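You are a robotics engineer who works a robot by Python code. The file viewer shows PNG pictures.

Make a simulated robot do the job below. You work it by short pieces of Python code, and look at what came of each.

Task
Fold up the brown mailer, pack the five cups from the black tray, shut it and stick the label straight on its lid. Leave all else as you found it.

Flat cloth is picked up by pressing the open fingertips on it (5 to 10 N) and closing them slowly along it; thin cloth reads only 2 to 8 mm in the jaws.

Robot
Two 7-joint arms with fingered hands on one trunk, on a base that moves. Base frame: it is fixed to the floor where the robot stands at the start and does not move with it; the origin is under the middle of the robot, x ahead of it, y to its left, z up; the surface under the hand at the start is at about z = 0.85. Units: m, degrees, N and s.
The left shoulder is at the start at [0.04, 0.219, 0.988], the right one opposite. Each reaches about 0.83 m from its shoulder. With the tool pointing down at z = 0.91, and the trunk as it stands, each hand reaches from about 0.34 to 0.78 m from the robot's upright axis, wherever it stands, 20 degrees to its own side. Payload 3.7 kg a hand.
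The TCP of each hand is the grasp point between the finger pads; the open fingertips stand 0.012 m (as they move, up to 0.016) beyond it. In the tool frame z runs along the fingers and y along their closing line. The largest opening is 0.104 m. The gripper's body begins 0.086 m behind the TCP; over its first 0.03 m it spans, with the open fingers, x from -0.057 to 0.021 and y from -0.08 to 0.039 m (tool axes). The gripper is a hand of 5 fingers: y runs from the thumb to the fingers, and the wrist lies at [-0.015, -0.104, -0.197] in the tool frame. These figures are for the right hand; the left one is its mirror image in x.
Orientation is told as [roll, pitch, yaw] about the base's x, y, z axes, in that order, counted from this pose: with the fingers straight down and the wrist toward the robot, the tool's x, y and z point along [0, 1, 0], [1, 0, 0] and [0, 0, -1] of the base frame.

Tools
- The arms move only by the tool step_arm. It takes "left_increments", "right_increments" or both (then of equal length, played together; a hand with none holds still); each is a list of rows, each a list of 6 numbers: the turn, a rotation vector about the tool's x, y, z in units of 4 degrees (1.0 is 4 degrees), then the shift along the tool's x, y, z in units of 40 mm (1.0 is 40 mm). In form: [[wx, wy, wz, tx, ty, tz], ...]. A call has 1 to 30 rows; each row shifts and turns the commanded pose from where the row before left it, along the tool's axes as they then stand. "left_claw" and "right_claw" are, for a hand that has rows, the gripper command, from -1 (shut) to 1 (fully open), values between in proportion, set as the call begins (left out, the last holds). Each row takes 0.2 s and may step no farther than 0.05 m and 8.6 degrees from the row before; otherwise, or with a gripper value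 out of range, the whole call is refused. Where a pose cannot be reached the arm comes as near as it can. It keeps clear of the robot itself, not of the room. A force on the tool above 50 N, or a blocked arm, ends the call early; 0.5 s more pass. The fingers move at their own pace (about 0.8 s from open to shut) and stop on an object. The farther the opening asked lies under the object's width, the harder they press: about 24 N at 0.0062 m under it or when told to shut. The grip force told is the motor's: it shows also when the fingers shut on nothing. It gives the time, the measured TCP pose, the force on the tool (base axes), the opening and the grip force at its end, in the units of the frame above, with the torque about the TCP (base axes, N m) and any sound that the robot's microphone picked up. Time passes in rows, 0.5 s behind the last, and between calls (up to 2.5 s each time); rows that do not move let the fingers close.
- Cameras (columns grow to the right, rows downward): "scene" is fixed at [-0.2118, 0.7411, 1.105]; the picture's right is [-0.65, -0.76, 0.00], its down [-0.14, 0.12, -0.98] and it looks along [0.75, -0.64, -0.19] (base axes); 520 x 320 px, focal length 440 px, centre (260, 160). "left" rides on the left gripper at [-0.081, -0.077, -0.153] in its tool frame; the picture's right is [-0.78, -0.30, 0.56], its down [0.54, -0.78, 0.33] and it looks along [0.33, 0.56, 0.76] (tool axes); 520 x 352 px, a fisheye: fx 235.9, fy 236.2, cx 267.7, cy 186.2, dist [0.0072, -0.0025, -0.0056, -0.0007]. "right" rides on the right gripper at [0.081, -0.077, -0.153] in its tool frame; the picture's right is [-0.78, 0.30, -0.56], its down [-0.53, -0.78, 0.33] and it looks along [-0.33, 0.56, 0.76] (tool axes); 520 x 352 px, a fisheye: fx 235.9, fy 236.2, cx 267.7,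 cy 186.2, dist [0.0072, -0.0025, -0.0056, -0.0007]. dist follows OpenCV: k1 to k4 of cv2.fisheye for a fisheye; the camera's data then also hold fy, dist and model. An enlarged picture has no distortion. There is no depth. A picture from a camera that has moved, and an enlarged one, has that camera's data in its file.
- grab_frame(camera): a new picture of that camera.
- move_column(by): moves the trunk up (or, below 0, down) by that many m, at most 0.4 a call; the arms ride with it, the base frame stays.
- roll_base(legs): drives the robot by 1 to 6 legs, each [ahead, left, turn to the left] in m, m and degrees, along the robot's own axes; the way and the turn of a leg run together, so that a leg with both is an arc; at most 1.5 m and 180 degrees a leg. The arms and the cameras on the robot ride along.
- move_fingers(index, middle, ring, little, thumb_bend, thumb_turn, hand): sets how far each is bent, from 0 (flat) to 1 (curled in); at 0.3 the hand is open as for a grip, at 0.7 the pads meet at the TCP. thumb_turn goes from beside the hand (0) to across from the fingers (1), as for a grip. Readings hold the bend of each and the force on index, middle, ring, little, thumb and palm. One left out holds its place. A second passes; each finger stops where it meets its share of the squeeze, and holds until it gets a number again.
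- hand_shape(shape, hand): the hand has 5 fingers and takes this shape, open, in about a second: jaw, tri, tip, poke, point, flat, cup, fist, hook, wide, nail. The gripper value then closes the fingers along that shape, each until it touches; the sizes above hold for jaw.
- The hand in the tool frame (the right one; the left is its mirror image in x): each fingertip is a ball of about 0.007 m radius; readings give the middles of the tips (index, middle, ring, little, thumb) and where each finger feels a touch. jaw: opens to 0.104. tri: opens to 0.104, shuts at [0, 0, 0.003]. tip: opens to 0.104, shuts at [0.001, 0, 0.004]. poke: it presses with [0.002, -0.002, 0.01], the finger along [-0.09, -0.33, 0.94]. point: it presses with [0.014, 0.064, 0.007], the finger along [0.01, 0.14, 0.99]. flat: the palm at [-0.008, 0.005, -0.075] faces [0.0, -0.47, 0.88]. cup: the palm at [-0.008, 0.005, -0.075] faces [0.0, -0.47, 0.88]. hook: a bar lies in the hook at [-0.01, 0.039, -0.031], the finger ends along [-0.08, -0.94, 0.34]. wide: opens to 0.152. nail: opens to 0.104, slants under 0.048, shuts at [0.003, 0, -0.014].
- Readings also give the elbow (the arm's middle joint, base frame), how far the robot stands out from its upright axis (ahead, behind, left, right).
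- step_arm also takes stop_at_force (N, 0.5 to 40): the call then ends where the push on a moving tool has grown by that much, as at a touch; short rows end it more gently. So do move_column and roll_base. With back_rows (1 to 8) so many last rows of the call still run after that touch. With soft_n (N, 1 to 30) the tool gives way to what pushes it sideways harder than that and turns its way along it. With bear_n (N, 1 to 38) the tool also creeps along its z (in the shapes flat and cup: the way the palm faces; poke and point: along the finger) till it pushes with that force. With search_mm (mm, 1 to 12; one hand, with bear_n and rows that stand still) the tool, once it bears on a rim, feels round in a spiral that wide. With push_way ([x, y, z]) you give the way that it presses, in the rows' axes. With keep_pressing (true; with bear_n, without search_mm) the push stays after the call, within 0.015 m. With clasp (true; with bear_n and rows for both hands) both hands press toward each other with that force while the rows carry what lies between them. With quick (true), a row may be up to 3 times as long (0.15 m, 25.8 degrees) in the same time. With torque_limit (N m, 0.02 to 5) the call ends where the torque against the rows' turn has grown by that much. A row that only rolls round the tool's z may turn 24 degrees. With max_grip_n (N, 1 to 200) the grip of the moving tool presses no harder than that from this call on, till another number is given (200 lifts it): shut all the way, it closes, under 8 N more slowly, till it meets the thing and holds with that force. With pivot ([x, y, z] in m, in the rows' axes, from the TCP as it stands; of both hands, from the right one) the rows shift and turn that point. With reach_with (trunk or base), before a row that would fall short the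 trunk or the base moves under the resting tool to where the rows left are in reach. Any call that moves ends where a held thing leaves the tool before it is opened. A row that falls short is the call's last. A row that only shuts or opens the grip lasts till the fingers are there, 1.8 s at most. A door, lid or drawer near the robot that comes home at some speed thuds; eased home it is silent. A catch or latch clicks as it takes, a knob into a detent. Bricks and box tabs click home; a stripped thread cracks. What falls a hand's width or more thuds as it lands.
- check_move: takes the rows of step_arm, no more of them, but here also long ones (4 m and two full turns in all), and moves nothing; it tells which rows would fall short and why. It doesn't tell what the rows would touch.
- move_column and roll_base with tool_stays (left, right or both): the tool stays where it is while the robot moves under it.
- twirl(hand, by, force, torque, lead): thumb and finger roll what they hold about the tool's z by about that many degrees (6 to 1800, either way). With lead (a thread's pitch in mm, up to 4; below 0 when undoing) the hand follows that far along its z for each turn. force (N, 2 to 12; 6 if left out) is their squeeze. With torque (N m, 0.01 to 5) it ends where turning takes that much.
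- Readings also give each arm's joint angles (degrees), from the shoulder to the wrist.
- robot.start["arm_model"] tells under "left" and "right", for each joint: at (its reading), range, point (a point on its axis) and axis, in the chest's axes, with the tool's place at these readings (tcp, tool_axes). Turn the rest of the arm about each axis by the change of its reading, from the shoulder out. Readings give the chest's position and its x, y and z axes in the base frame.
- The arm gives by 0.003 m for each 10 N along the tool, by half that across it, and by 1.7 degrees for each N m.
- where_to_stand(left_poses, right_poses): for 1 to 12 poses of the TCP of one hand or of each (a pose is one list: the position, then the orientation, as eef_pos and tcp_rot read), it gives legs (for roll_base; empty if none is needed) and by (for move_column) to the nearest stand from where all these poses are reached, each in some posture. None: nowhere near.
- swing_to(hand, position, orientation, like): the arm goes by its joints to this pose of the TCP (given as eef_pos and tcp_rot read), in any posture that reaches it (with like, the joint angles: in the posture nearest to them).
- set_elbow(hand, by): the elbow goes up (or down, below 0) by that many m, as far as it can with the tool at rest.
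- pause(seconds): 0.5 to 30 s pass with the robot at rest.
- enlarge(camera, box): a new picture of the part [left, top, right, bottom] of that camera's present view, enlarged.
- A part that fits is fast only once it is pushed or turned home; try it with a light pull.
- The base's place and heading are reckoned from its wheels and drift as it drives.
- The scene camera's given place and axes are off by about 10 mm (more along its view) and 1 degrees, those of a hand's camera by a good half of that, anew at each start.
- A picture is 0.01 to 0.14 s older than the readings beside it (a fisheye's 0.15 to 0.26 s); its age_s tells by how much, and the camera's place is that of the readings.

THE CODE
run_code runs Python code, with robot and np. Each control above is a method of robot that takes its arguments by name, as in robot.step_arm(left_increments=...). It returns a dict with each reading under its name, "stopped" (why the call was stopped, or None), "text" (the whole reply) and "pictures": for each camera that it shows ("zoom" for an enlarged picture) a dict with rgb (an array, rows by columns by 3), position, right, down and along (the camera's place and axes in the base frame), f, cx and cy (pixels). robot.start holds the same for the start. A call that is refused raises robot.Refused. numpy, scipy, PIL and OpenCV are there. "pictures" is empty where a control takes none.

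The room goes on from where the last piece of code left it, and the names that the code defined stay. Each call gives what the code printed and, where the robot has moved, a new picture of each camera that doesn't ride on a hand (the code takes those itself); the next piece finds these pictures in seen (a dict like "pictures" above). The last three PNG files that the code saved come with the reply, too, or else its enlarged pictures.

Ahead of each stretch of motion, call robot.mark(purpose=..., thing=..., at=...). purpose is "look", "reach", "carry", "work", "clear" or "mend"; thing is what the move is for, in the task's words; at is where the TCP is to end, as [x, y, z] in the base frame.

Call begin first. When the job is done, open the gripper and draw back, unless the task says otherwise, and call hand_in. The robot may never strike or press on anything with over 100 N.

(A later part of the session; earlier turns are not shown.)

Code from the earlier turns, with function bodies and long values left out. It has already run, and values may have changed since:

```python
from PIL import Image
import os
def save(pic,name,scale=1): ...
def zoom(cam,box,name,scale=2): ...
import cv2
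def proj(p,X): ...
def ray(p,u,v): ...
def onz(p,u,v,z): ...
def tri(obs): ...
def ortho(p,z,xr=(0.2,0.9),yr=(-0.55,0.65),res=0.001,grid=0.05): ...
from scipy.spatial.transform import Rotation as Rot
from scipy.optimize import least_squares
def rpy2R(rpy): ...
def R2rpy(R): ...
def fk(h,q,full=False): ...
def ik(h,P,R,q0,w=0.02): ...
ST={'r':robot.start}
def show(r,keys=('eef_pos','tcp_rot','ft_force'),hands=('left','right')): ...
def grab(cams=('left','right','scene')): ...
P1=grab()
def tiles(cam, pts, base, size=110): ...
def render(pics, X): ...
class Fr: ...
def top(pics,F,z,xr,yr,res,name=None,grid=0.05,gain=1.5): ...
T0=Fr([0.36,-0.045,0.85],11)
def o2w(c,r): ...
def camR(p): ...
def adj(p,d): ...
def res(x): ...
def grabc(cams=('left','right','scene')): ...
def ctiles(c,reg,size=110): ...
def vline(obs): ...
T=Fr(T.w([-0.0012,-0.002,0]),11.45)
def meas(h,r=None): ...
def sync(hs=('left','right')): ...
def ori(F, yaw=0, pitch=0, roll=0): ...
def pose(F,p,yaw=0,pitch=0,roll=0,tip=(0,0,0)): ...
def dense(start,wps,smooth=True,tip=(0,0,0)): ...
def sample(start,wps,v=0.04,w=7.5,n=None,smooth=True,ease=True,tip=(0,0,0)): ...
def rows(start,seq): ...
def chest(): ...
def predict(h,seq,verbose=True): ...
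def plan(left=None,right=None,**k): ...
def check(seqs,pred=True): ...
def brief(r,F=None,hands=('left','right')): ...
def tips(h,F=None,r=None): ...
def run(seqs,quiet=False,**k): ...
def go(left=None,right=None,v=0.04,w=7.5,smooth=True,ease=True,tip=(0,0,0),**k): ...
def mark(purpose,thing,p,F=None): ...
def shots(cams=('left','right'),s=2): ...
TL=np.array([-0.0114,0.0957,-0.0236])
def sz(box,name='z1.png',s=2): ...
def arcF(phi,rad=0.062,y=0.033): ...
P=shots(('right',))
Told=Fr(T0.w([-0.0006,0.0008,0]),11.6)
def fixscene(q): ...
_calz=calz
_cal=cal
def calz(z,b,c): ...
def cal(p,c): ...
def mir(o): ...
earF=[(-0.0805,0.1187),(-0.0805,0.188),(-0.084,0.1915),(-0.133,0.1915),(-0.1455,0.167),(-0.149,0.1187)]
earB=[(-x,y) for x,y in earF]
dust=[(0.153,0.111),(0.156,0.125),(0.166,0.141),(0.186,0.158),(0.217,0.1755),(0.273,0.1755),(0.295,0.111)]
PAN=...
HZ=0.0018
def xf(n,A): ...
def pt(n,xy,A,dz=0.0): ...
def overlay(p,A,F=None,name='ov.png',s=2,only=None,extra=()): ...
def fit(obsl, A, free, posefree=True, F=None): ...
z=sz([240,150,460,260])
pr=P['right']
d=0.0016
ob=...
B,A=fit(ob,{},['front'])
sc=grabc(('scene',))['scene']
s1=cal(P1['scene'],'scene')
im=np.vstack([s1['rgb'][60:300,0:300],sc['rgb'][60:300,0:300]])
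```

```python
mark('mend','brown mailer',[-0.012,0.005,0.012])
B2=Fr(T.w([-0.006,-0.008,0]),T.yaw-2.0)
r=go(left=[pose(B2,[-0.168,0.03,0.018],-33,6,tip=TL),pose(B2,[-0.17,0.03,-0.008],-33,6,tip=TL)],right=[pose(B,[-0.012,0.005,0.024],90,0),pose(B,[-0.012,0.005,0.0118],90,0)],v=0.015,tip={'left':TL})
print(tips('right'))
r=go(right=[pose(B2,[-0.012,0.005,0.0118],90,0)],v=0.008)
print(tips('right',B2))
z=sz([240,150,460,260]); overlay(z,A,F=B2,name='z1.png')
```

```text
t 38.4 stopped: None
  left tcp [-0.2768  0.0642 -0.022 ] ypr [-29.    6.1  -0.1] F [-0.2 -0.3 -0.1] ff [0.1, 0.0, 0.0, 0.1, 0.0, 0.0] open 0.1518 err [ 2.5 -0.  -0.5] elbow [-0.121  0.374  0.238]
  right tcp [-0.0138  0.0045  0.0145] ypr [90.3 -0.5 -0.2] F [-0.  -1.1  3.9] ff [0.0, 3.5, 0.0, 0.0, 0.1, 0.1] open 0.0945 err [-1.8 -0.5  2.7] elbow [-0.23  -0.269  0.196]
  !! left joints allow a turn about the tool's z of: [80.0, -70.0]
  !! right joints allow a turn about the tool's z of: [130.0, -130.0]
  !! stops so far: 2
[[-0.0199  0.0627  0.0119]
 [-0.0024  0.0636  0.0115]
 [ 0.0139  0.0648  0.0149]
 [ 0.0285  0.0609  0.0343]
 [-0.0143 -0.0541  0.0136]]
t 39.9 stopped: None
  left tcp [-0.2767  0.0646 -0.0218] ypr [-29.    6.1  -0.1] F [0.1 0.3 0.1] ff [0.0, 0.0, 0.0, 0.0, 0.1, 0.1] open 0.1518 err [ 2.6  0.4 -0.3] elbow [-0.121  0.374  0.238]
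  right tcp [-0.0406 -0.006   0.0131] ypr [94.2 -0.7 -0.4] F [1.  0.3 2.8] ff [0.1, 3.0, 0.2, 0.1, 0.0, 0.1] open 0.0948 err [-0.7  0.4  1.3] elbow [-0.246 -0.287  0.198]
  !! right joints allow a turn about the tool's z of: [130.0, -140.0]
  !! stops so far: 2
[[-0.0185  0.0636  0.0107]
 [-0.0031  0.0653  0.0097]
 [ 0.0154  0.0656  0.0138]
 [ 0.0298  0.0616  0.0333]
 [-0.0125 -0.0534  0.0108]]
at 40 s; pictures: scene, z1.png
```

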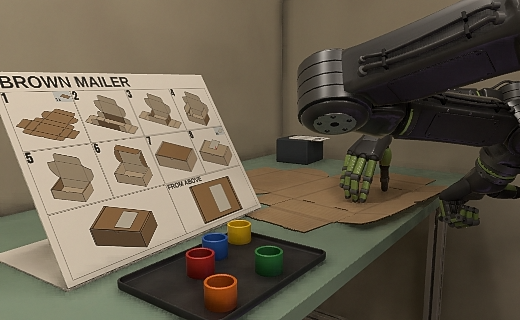

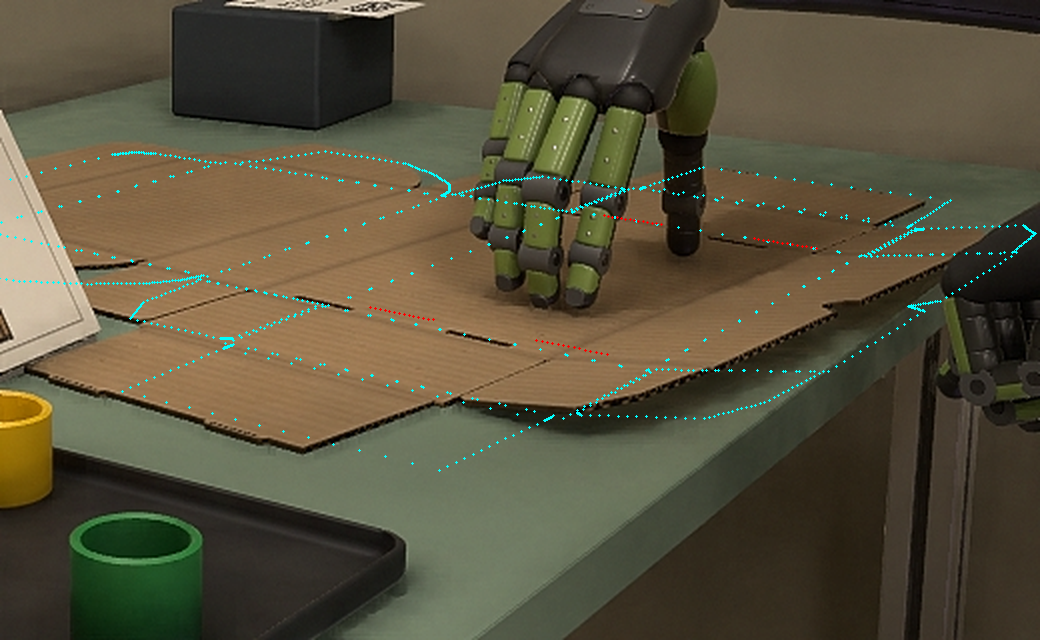

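```python
print(r['right_touch'],r['right_fingertips'],r['right_bend'])
z=sz([340,185,400,222])
b=robot.grab_frame(camera='right')['pictures']['right']; zz=zoom('right',[255,140,335,210],'z2.png')
```

```text
[None, [-0.0079, 0.063, 0.0121], None, None, None] [[0.0058, 0.0582, 0.0031], [-0.0096, 0.0598, 0.0042], [-0.0281, 0.0602, 0.0002], [-0.0427, 0.0564, -0.0192], [-0.0001, -0.0588, 0.0016]] [0.31, 0.3, 0.3, 0.31, 0.35, 0.97]
at 42 s; pictures: z1.png, z2.png
```

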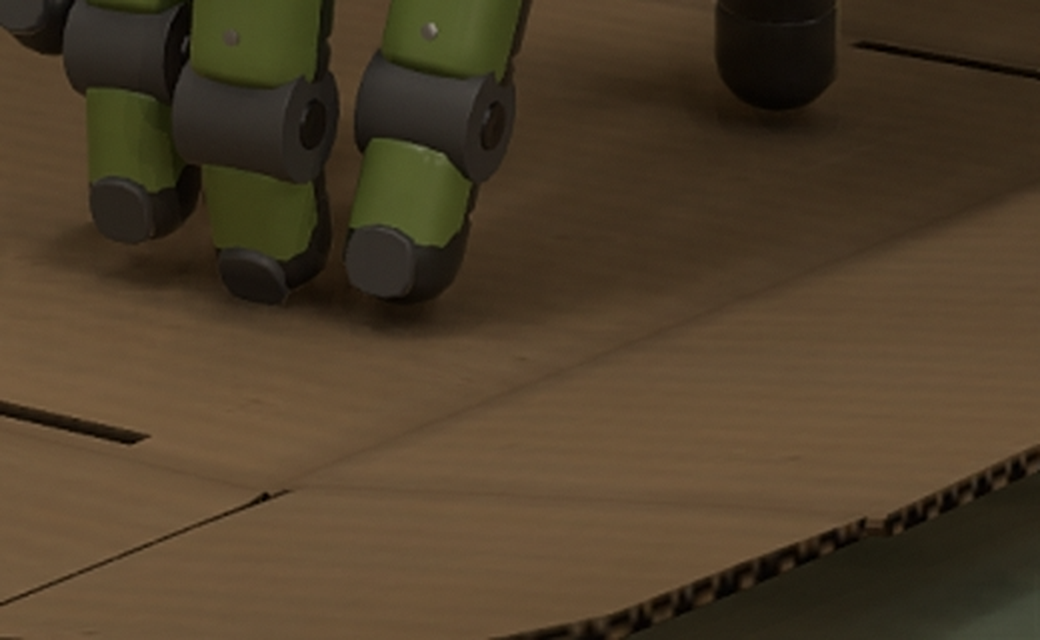

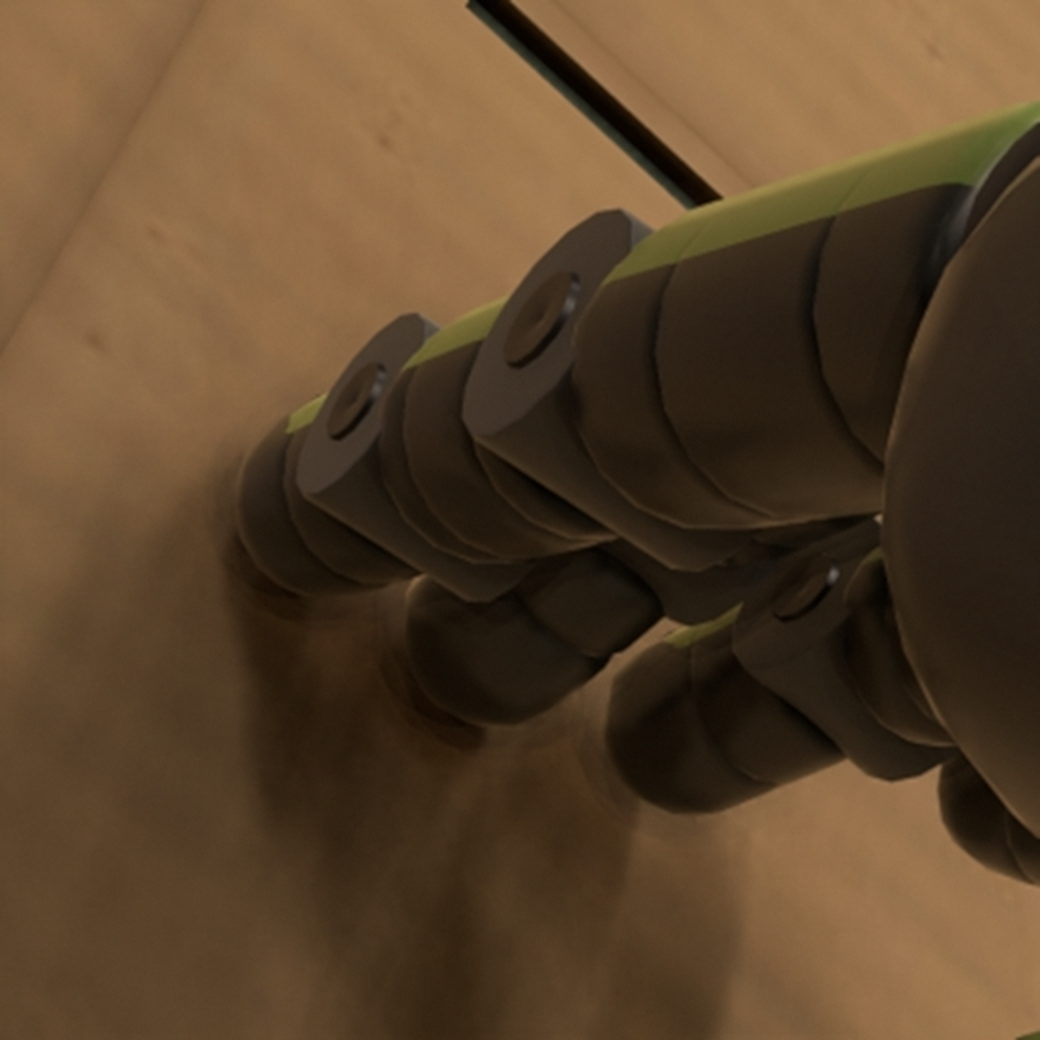

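```python
HOLD=np.array([0.003,0.0,0.003])
r=go(right=[pose(B,[-0.035,0.0,0.017],92,-0.5,-3,tip=HOLD),pose(B,[-0.01,0.005,0.017],90,-1,-8,tip=HOLD),pose(B,[-0.008,0.005,0.0065],90,-1,-8,tip=HOLD)],v=0.01)
print(r['right_touch']); print(tips('right'))
```

```text
t 46.0 stopped: None
  left tcp [-0.2769  0.0645 -0.0216] ypr [-29.    6.1   0. ] F [-0.2 -0.1  0.2] ff [0.0, 0.0, 0.1, 0.0, 0.0, 0.0] open 0.1518 err [ 2.4  0.3 -0.1] elbow [-0.121  0.374  0.238]
  right tcp [-0.0075  0.0054  0.0116] ypr [90.2 -0.8 -8. ] F [ 0.3 -0.3  1.7] ff [0.3, 1.0, 0.0, 0.0, 1.0, 0.0] open 0.0945 err [-2.1  0.4  1.7] elbow [-0.242 -0.281  0.196]
  !! right joints allow a turn about the tool's z of: [150.0, -140.0]
  !! stops so far: 2
[None, [-0.0073, 0.0606, 0.0115], None, None, [0.0007, -0.0601, 0.0079]]
[[-0.013   0.0636  0.0085]
 [ 0.0036  0.0642  0.0108]
 [ 0.0201  0.0656  0.0162]
 [ 0.0319  0.0616  0.0373]
 [-0.0083 -0.0525  0.0092]]
at 46 s; pictures: scene
```

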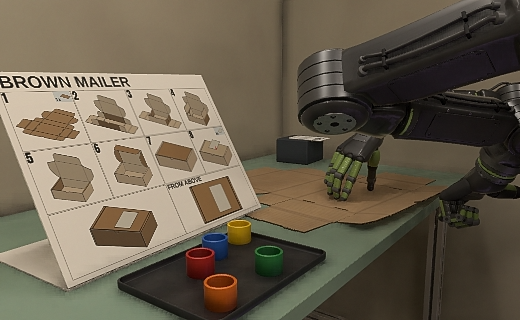

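```python
r=go(right=[pose(B,[-0.008,0.005,0.0033],90,-1,-12,tip=HOLD)],v=0.004)
r=go(right=[pose(B2,[-0.008,0.005,0.0038],90,-1,-12,tip=HOLD)],v=0.008)
print(r['right_touch']); print(tips('right',B2))
z=sz([240,150,460,260]); overlay(z,A,F=B2,name='z1.png')
```

```text
t 48.6 stopped: None
  left tcp [-0.2772  0.0647 -0.0217] ypr [-29.    6.1  -0.1] F [-0.3  0.3  0.6] ff [0.0, 0.1, 0.0, 0.0, 0.0, 0.0] open 0.1518 err [ 2.1  0.4 -0.2] elbow [-0.118  0.378  0.236]
  right tcp [-0.0077  0.0055  0.0115] ypr [ 90.1  -0.6 -12.1] F [-1.2  0.5  8.8] ff [1.0, 1.4, 0.1, 0.1, 6.6, 0.1] open 0.094 err [-2.   0.6  4.6] elbow [-0.247 -0.285  0.192]
  !! right joints allow a turn about the tool's z of: [160.0, -150.0]
  !! stops so far: 2
t 50.1 stopped: None
  left tcp [-0.2779  0.0647 -0.0223] ypr [-29.    6.1  -0.1] F [ 0.4  0.1 -1. ] ff [0.0, 0.0, 0.0, 0.1, 0.0, 0.0] open 0.1518 err [ 1.4  0.5 -0.8] elbow [-0.118  0.378  0.236]
  right tcp [-0.0338 -0.0047  0.0129] ypr [ 94.4  -0.8 -12.8] F [2.3 2.3 8.1] ff [3.5, 0.0, 0.0, 0.1, 4.8, 0.1] open 0.0929 err [-0.2  1.2  5.5] elbow [-0.268 -0.3    0.194]
  !! right joints allow a turn about the tool's z of: [160.0, -160.0]
  !! stops so far: 2
[[0.0088, 0.0604, 0.0093], None, None, None, [0.0041, -0.0647, 0.0075]]
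[[-0.011   0.0612  0.0091]
 [ 0.0058  0.065   0.0118]
 [ 0.0214  0.0664  0.0198]
 [ 0.0314  0.0624  0.0419]
 [-0.0057 -0.0521  0.0107]]
at 50 s; pictures: scene, z1.png
```

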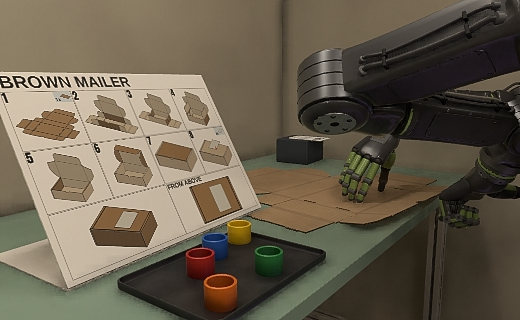

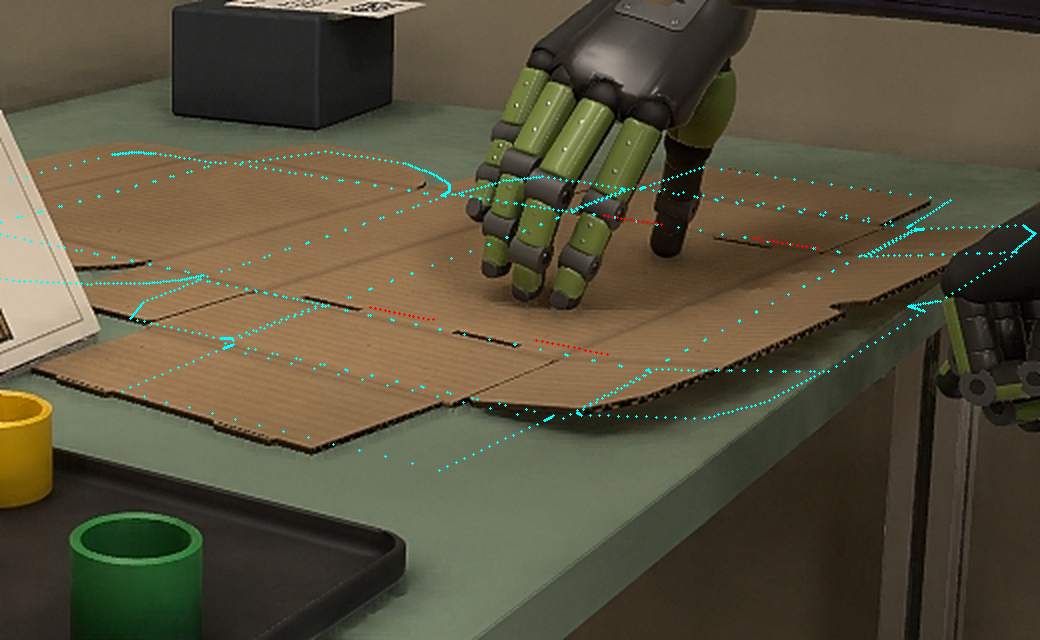

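```python
d=0.0016
B,A=fit([(z,(331,304),'base',(0.041,0.115),d),(z,(487,339),'base',(-0.041,0.115),d),(z,(742,243),'base',(-0.041,-0.115),d),(z,(312,447),'inL',(-0.0712,0.274),d),(z,(588,408),'eFL',(-0.133,0.1915),d),(z,(150,262),'lid',(0.152,0.111),d),(z,(931,198),'inR',(-0.0712,-0.274),d)],A,['front'])
mark('reach','brown mailer front wall',[-0.24,0.08,-0.02])
LO=(-28,-4,8)
sq=plan(left=[pose(B,[-0.178,0.03,0.006],*LO,tip=TL),pose(B,[-0.162,0.03,0.009],*LO,tip=TL)],right=[pose(B,[-0.028,0.0,0.017],92,-0.5,-8,tip=HOLD),pose(B,[-0.008,0.008,0.017],90,-0.5,-4,tip=HOLD),pose(B,[-0.006,0.01,0.0035],90,-0.3,-4,tip=HOLD)],v=0.01,tip={'left':TL})
check(sq)
```

```text
origin in T [0.0192 0.0006 0.    ] yaw in T -5.85 {'front': 9.2} res [0.2 0.2 0.2 1.  1.2 1.6 1.4]
every row is in reach
left fingertips at the last pose, as now bent (base frame): [[0.215, -0.028, 0.86], [0.124, 0.028, 0.889], [0.127, 0.042, 0.895], [0.13, 0.052, 0.901], [0.058, -0.075, 0.892]]
right fingertips at the last pose, as now bent (base frame): [[0.36, 0.021, 0.852], [0.376, 0.026, 0.853], [0.393, 0.029, 0.859], [0.407, 0.027, 0.879], [0.376, -0.091, 0.855]]
left n 7 max err 0.0000 0.0 q end [  74.   11. -123.  135.   15.  -95.  103.] elbow [-0.1178  0.3726  0.2431] wrist [-0.3138  0.1667  0.1702] min y elbow/wrist 0.367 0.157
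right n 7 max err 0.0000 0.0 q end [ 56.  34. -63.  85.  88. -65. -51.] elbow [-0.23   -0.2667  0.195 ] wrist [ 0.0073 -0.0942  0.204 ] min y elbow/wrist -0.299 -0.108
at 50 s; pictures: scene
```

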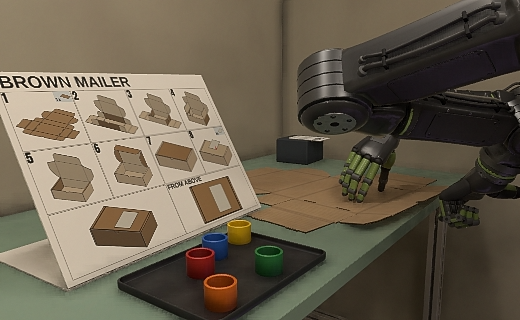

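```python
r=go(left=[pose(B,[-0.178,0.03,0.002],*LO,tip=TL),pose(B,[-0.166,0.03,0.0055],*LO,tip=TL)],right=[pose(B,[-0.028,0.0,0.017],92,-0.5,-8,tip=HOLD),pose(B,[-0.008,0.008,0.017],90,-0.5,-4,tip=HOLD),pose(B,[-0.006,0.01,0.003],90,-0.3,-4,tip=HOLD)],v=0.01,tip={'left':TL})
print(tips('left')[0])
mark('work','brown mailer front wall',[-0.21,0.08,0.0])
r=go(left=[pose(B,[-0.15,0.03,0.007],*LO,tip=TL),pose(B,[-0.138,0.03,0.012],*LO,tip=TL),pose(B,[-0.13,0.03,0.024],*LO,tip=TL)],v=0.008,tip={'left':TL})
print(tips('left')[0],r['left_touch'][0],r['left_fingertips'][0])
z=sz([240,150,460,260]); A['front']=30; overlay(z,A,name='z1.png')
```

```text
t 54.1 stopped: None
  left tcp [-0.2393  0.0876 -0.0222] ypr [-28.2  -3.9   8.2] F [ 0.5  0.2 -0.5] ff [0.0, 0.1, 0.0, 0.0, 0.1, 0.0] open 0.1518 err [2.8 0.6 0.7] elbow [-0.127  0.385  0.224]
  right tcp [-0.0043  0.0103  0.011 ] ypr [90.5 -1.3 -4.4] F [-1.1 -1.6  9.3] ff [0.1, 8.2, 0.0, 0.1, 2.3, 0.0] open 0.0971 err [-1.   0.3  4.8] elbow [-0.233 -0.27   0.196]
  !! left joints allow a turn about the tool's z of: [80.0, -20.0]
  !! right joints allow a turn about the tool's z of: [130.0, -130.0]
  !! stops so far: 2
[-0.1636  0.0296  0.0071]
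t 56.0 stopped: None
  left tcp [-0.2063  0.0873 -0.0072] ypr [-28.8  -3.8   8.3] F [-5.7 -0.  -1.7] ff [5.6, 0.0, 0.1, 0.0, 0.0, 0.0] open 0.1525 err [-0.2  0.4 -2.8] elbow [-0.116  0.398  0.253]
  right tcp [-0.0025  0.0109  0.0119] ypr [90.2 -1.  -4.6] F [ 3.1 -0.2 10.4] ff [0.5, 5.3, 0.0, 0.0, 3.4, 0.0] open 0.095 err [0.7 0.9 5.7] elbow [-0.23  -0.269  0.196]
  !! left joints allow a turn about the tool's z of: [80.0, -70.0]
  !! stops so far: 2
[-0.1316  0.0294  0.0233] [-0.0077, 0.093, -0.0389] [-0.0111, 0.0952, -0.0261]
at 56 s; pictures: scene, z1.png
```

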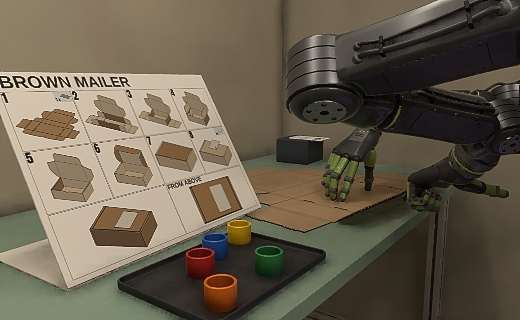

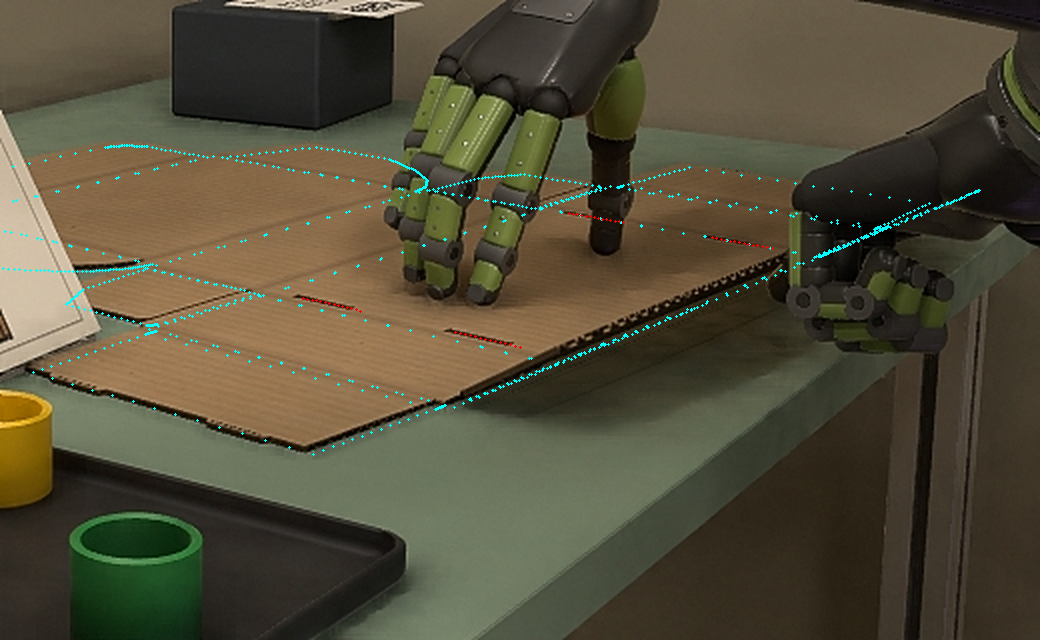

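```python
B=Fr(B.w([0.003,0,0]),B.yaw)
def arcF(phi,rad=0.062,y=0.03): return [-0.0772-rad*np.cos(np.radians(phi)),y,0.002+rad*np.sin(np.radians(phi))]
r=go(right=[pose(B,[-0.009,0.01,0.0],90,-0.3,-4,tip=HOLD)],v=0.004)
r=go(left=[pose(B,arcF(a),*LO,tip=TL) for a in (32,45,58,70)],v=0.01,tip={'left':TL})
print(tips('left')[0],r['left_touch'][0],r['left_fingertips'][0],r['right_touch'])
z=sz([240,130,460,260]); A['front']=75; overlay(z,A,name='z1.png')
```

```text
t 58.8 stopped: None
  left tcp [-0.2065  0.0891 -0.0055] ypr [-28.3  -3.5   8.2] F [-1.9  0.7 -2.2] ff [3.2, 0.0, 0.0, 0.0, 0.0, 0.0] open 0.1517 err [ 2.6  2.1 -1.1] elbow [-0.118  0.399  0.255]
  right tcp [-0.0067  0.0119  0.0131] ypr [90.5 -1.3 -4.7] F [-2.  -0.8 16. ] ff [0.0, 11.3, 0.1, 0.0, 4.1, 0.1] open 0.0923 err [-0.5  1.9  9.9] elbow [-0.232 -0.269  0.194]
  !! right joints allow a turn about the tool's z of: [200.0, -130.0]
  !! stops so far: 2
t 60.7 stopped: None
  left tcp [-0.1763  0.0862  0.0315] ypr [-28.8  -3.6   8.2] F [-4.4 -2.  -1.5] ff [4.8, 0.0, 0.0, 0.1, 0.1, 0.0] open 0.149 err [-1.8 -0.7 -0.4] elbow [-0.111  0.415  0.287]
  right tcp [-0.0064  0.0117  0.0131] ypr [90.2 -1.1 -4.7] F [ 1.8 -0.4 16.2] ff [0.1, 8.7, 0.1, 0.0, 6.2, 0.1] open 0.0922 err [-0.2  1.7  9.9] elbow [-0.229 -0.268  0.198]
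  !! left joints allow a turn about the tool's z of: [60.0, -80.0]
  !! stops so far: 2
[-0.105   0.0297  0.0545] [-0.0101, 0.0988, -0.0171] [-0.0126, 0.091, -0.0193] [None, [-0.0076, 0.062, 0.0115], None, None, [0.0048, -0.0614, 0.0076]]
at 61 s; pictures: scene, z1.png
```

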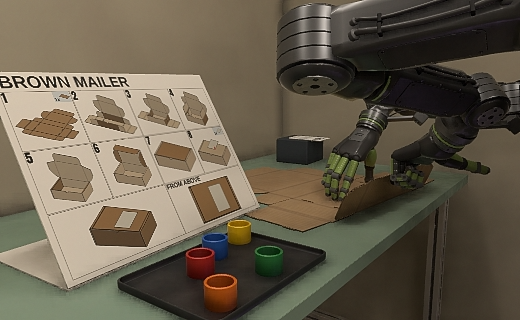

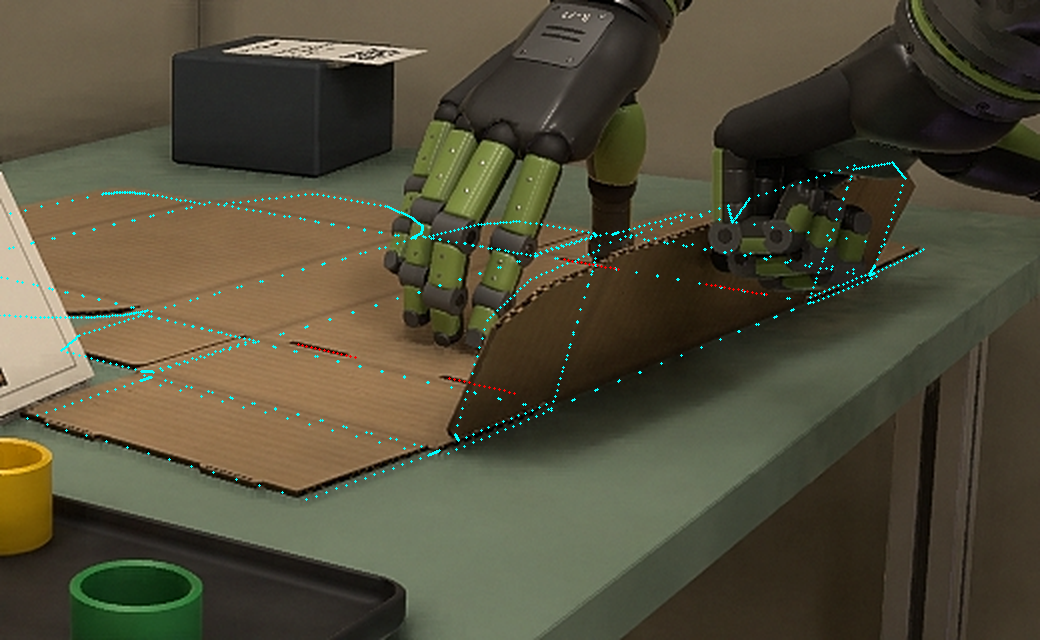

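```python
B=Fr(B.w([0.002,0,0]),B.yaw)
r=go(left=[pose(B,arcF(a,0.06),*LO,tip=TL) for a in (82,95,107)],v=0.012,tip={'left':TL})
print(tips('left')[0],r['left_touch'][0])
z=sz([240,130,460,260]); A['front']=112; overlay(z,A,name='z1.png')
r=go(left=[pose(B,arcF(a,0.06),*LO,tip=TL) for a in (90,72)],v=0.012,tip={'left':TL})
z2=sz([240,130,460,260]); A['front']=90; overlay(z2,A,name='z2.png')
```

```text
t 64.3 stopped: None
  left tcp [-0.1329  0.0874  0.0332] ypr [-28.5  -4.4   8.3] F [-2.2  1.8  1.3] ff [2.4, 0.0, 0.0, 0.0, 0.0, 0.0] open 0.1536 err [2.8 0.4 2.2] elbow [-0.112  0.425  0.295]
  right tcp [-0.0066  0.0107  0.0126] ypr [90.1 -1.1 -4.8] F [ 1.7 -2.6 15.1] ff [0.0, 9.9, 0.0, 0.0, 5.1, 0.0] open 0.0922 err [1.6 0.7 9.4] elbow [-0.227 -0.273  0.197]
  !! left joints allow a turn about the tool's z of: [60.0, -90.0]
  !! stops so far: 2
[-0.0543  0.0264  0.0695] [-0.0102, 0.1058, -0.0295]
t 66.8 stopped: None
  left tcp [-0.1714  0.0885  0.0303] ypr [-28.3  -3.9   8.2] F [-1.7  0.7 -0.7] ff [1.6, 0.0, 0.1, 0.0, 0.1, 0.0] open 0.1497 err [ 0.5  1.5 -0.4] elbow [-0.114  0.417  0.283]
  right tcp [-0.0071  0.0107  0.0125] ypr [90.2 -1.  -4.7] F [ 0.1 -0.5 14.4] ff [0.0, 8.9, 0.1, 0.0, 5.8, 0.1] open 0.0915 err [1.1 0.7 9.3] elbow [-0.231 -0.268  0.201]
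  !! left joints allow a turn about the tool's z of: [60.0, -80.0]
  !! stops so far: 2
at 67 s; pictures: scene, z1.png, z2.png
```

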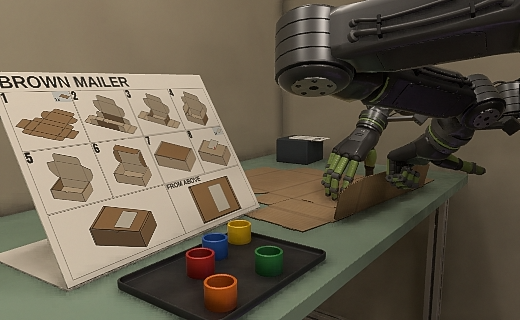

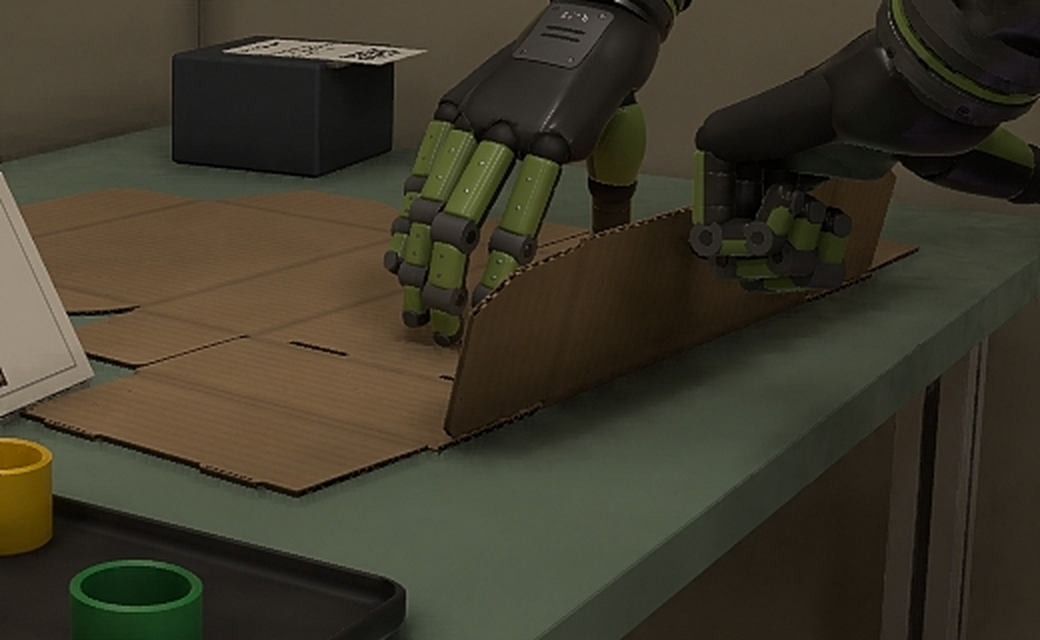

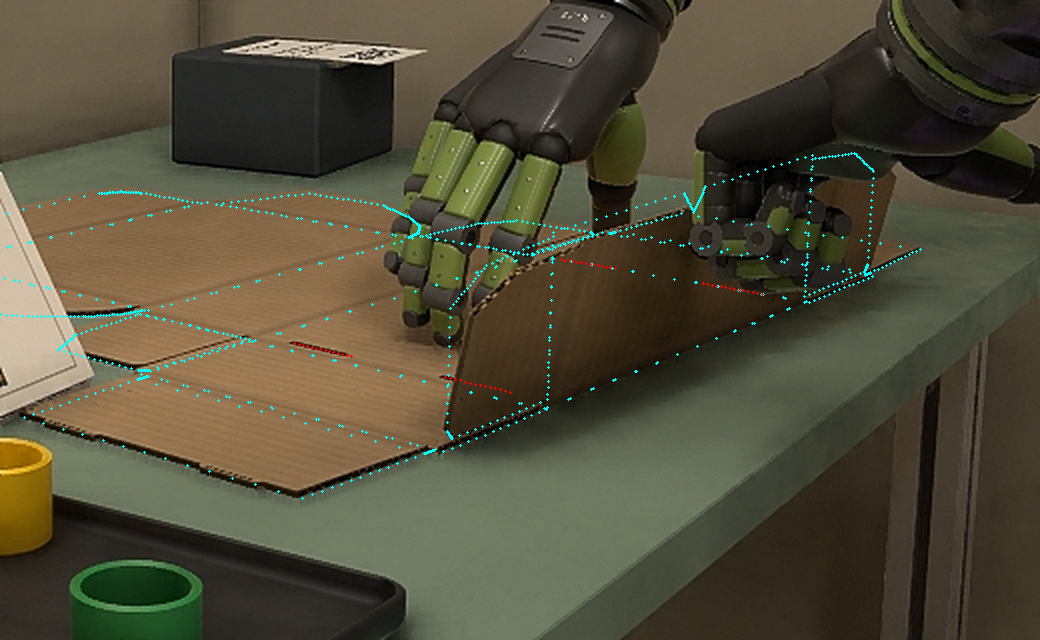

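```python
print(tips('left')[0])
r=go(left=[pose(B,arcF(a,0.062),*LO,tip=TL) for a in (60,48)],v=0.012,tip={'left':TL})
print(tips('left')[0],r['left_touch'][0])
z2=sz([240,130,460,260]); A['front']=60; overlay(z2,A,name='z1.png')
A['front']=117;overlay(z,A,name='z2.png')
```

```text
[-0.0976  0.027   0.058 ]
t 70.2 stopped: None
  left tcp [-0.1948  0.0864  0.0209] ypr [-28.2  -3.9   8.2] F [-0.4  0.1  0.6] ff [0.0, 0.0, 0.1, 0.0, 0.1, 0.0] open 0.1542 err [-0.  -0.5  1.2] elbow [-0.115  0.406  0.272]
  right tcp [-0.0071  0.0106  0.0125] ypr [90.2 -1.  -4.7] F [-0.4 -1.2 14.7] ff [0.0, 8.9, 0.0, 0.0, 6.3, 0.1] open 0.0915 err [1.1 0.6 9.3] elbow [-0.231 -0.271  0.201]
  !! left joints allow a turn about the tool's z of: [70.0, -70.0]
  !! stops so far: 2
Traceback (most recent call last):
  File "code38", line 4, in <module>
    print(tips('left')[0],r['left_touch'][0])
                          ~^^^^^^^^^^^^^^
KeyError: 'left_touch'
at 70 s; pictures: scene
```

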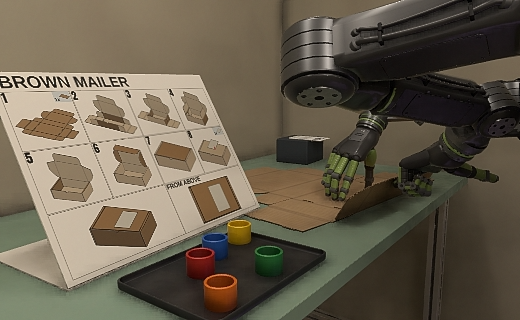

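```python
z2=sz([240,130,460,260],'tmp.png'); A['front']=60; overlay(z2,A,name='z1.png')
A['front']=117;overlay(z,A,name='z2.png')
```

```text
at 72 s; pictures: tmp.png, z1.png, z2.png
```

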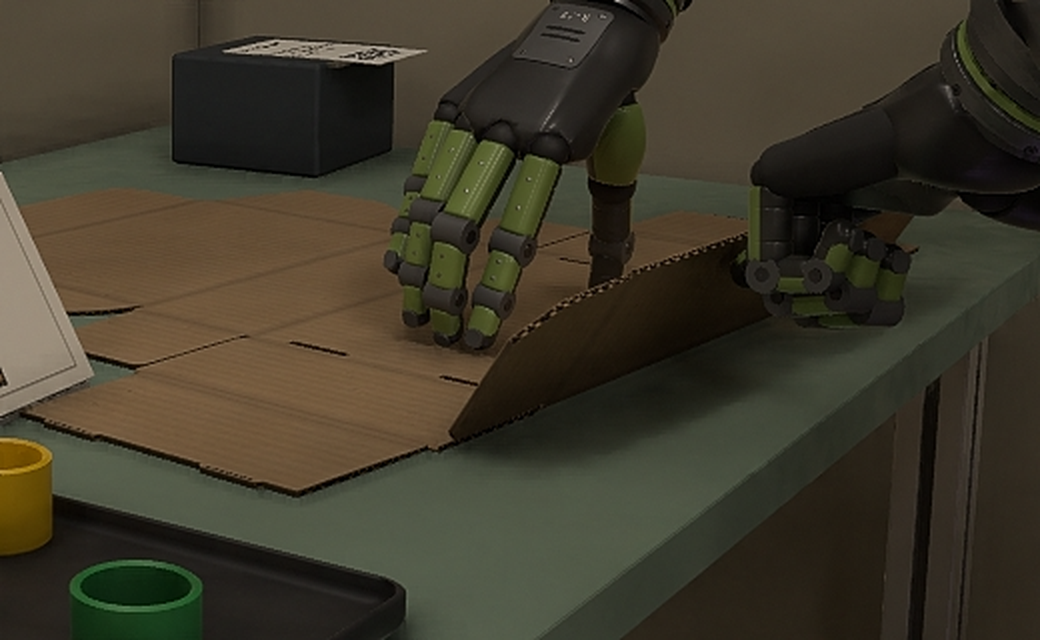

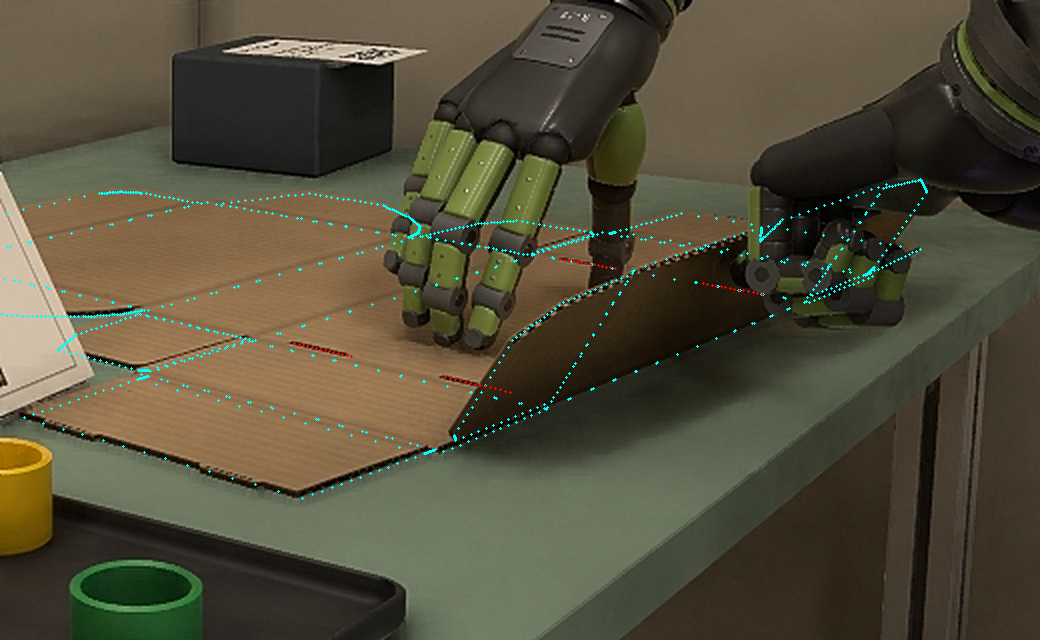

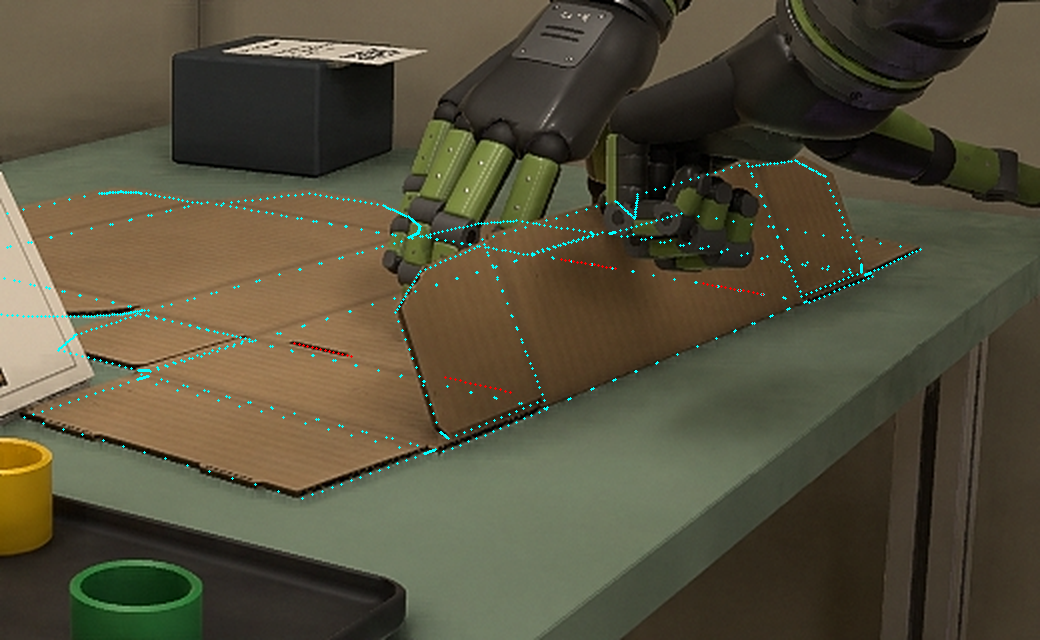

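```python
def touch(h,r=None):
    r=r or ST['r']; t=r.get(h+'_touch'); 
    if not t: return None
    P,R=meas(h,r); return [None if x is None else np.round(B.l(P+R@np.array(x)),4).tolist() for x in t]
mark('work','brown mailer front wall',[-0.1,0.08,0.05])
r=go(right=[pose(B,[-0.008,0.01,0.016],90,-0.3,-4,tip=HOLD),pose(B,[0.03,0.01,0.017],90,-0.5,-6,tip=HOLD),pose(B,[0.036,0.01,0.002],90,-0.5,-6,tip=HOLD)],v=0.015)
wl=[pose(B,arcF(a,0.058),-28,p,8,tip=TL) for a,p in ((62,-3),(80,1),(98,6),(112,11),(125,16),(137,20))]
sq=plan(left=wl,v=0.016,tip={'left':TL}); check(sq)
r=run(sq); print(tips('left')[0],touch('left'))
z=sz([240,130,460,260],'tmp.png'); A['front']=145; overlay(z,A,name='z1.png'); os.remove('tmp.png')
```

```text
t 73.9 stopped: None
  left tcp [-0.1949  0.0864  0.021 ] ypr [-28.2  -3.9   8.2] F [0.3 0.9 1.1] ff [0.0, 0.0, 0.1, 0.0, 0.0, 0.0] open 0.1523 err [-0.1 -0.5  1.3] elbow [-0.115  0.406  0.272]
  right tcp [0.0375 0.0111 0.0123] ypr [90.4 -1.  -6.1] F [-3.3 -2.  11.6] ff [0.1, 7.5, 0.0, 0.0, 3.0, 0.0] open 0.1015 err [-1.2  1.1  7. ] elbow [-0.211 -0.244  0.205]
  !! right joints allow a turn about the tool's z of: [150.0, -70.0]
  !! stops so far: 2
every row is in reach
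left fingertips at the last pose, as now bent (base frame): [[0.347, -0.015, 0.893], [0.275, 0.032, 0.961], [0.281, 0.045, 0.969], [0.286, 0.054, 0.974], [0.212, -0.072, 0.973]]
left n 7 max err 0.0000 0.0 q end [  88.   16. -100.  106.   66.  -79.   61.] elbow [-0.1072  0.3959  0.3234] wrist [-0.1127  0.1065  0.275 ] min y elbow/wrist 0.396 0.106
t 75.8 stopped: None
  left tcp [-0.1152  0.0889  0.0574] ypr [-28.5  19.6   7.8] F [-5.3  1.1  3.5] ff [8.8, 0.0, 0.1, 0.0, 0.0, 0.1] open 0.153 err [-1.3  0.3  3.6] elbow [-0.106  0.399  0.332]
  right tcp [0.0386 0.0122 0.0122] ypr [90.2 -1.1 -6.5] F [ 1.9 -0.8  9.9] ff [0.1, 7.4, 0.0, 0.0, 2.0, 0.0] open 0.0963 err [-0.1  2.2  6.9] elbow [-0.208 -0.245  0.201]
  !! left joints allow a turn about the tool's z of: [140.0, -120.0]
  !! stops so far: 2
[-0.0339  0.028   0.0473] [[-0.0253, 0.0275, 0.0465], None, None, None, None]
at 76 s; pictures: scene, z1.png
```

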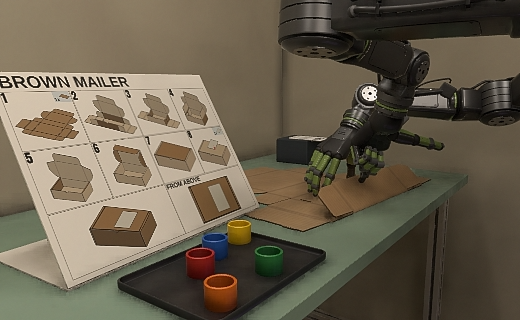

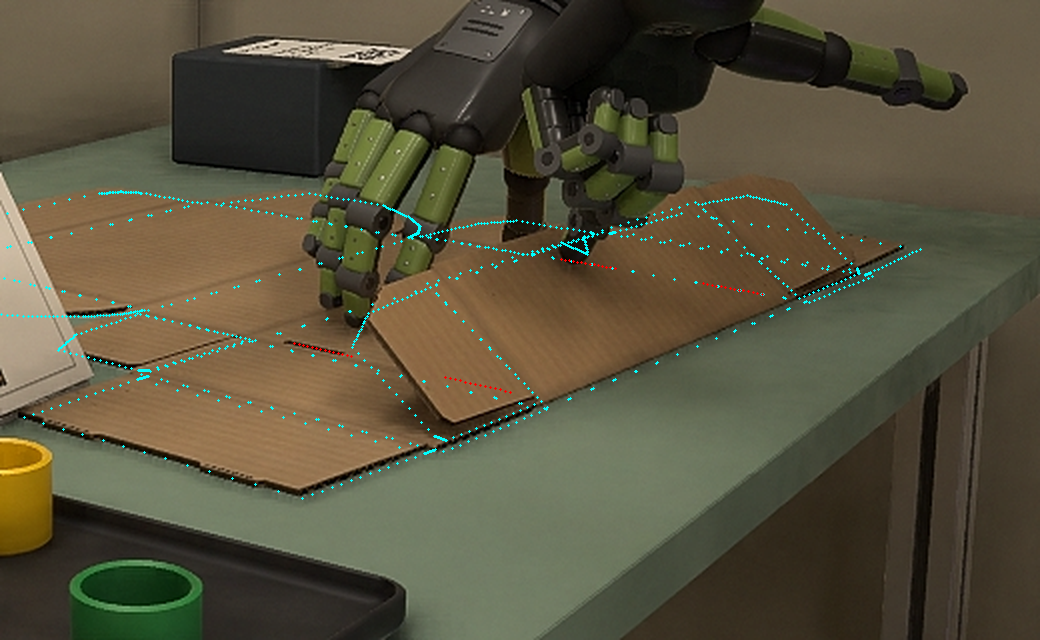

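```python
def sz(box,name=None,s=2):
    b=robot.grab_frame(camera='scene')['pictures']['scene']; p=robot.enlarge(camera='scene',box=box)['pictures']['zoom']
    if name: save(p,name,s)
    return calz(p,b,'scene')
B,A=fit([(z,(316,348),'base',(0.041,0.115),d),(z,(301,490),'inL',(-0.0712,0.274),d),(z,(21,411),'inL',(0.0712,0.274),d),(z,(903,245),'inR',(-0.0712,-0.274),d),(z,(133,307),'lid',(0.152,0.111),d),(z,(366,315),'eFL',(-0.133,0.1915),-d),(z,(793,180),'eFR',(-0.133,-0.1915),-d),(z,(430,269),'front',(-0.151,0.1187),-d)],A,['front','eFL','eFR'])
wl=[pose(B,arcF(a,0.06),-28,p,8,tip=TL) for a,p in ((115,14),(95,8),(75,2),(62,0))]
r=go(left=wl,v=0.02,tip={'left':TL})
z=sz([240,130,460,260]); A['front']=80; A['eFL']=A['eFR']=0; overlay(z,A,name='z1.png')
```

```text
origin in T [ 0.0303 -0.0011  0.    ] yaw in T -5.05 {'front': 139.9, 'eFL': -7.6, 'eFR': -8.9} res [0.8 0.7 1.1 1.1 1.8 1.7 0.6 0.4]
t 79.5 stopped: None
  left tcp [-0.1834  0.0873  0.0316] ypr [-28.3   0.1   7.9] F [-0.1 -0.1 -0.9] ff [0.1, 0.0, 0.0, 0.1, 0.0, 0.0] open 0.1521 err [-0.3 -0.5 -1.6] elbow [-0.108  0.401  0.301]
  right tcp [0.0332 0.0128 0.0124] ypr [89.2 -0.9 -6.3] F [ 0.   1.2 10.5] ff [0.0, 6.6, 0.0, 0.0, 4.2, 0.0] open 0.0937 err [0.6 2.8 7.1] elbow [-0.207 -0.244  0.2  ]
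  !! left joints allow a turn about the tool's z of: [60.0, -80.0]
  !! stops so far: 2
at 79 s; pictures: scene, z1.png
```

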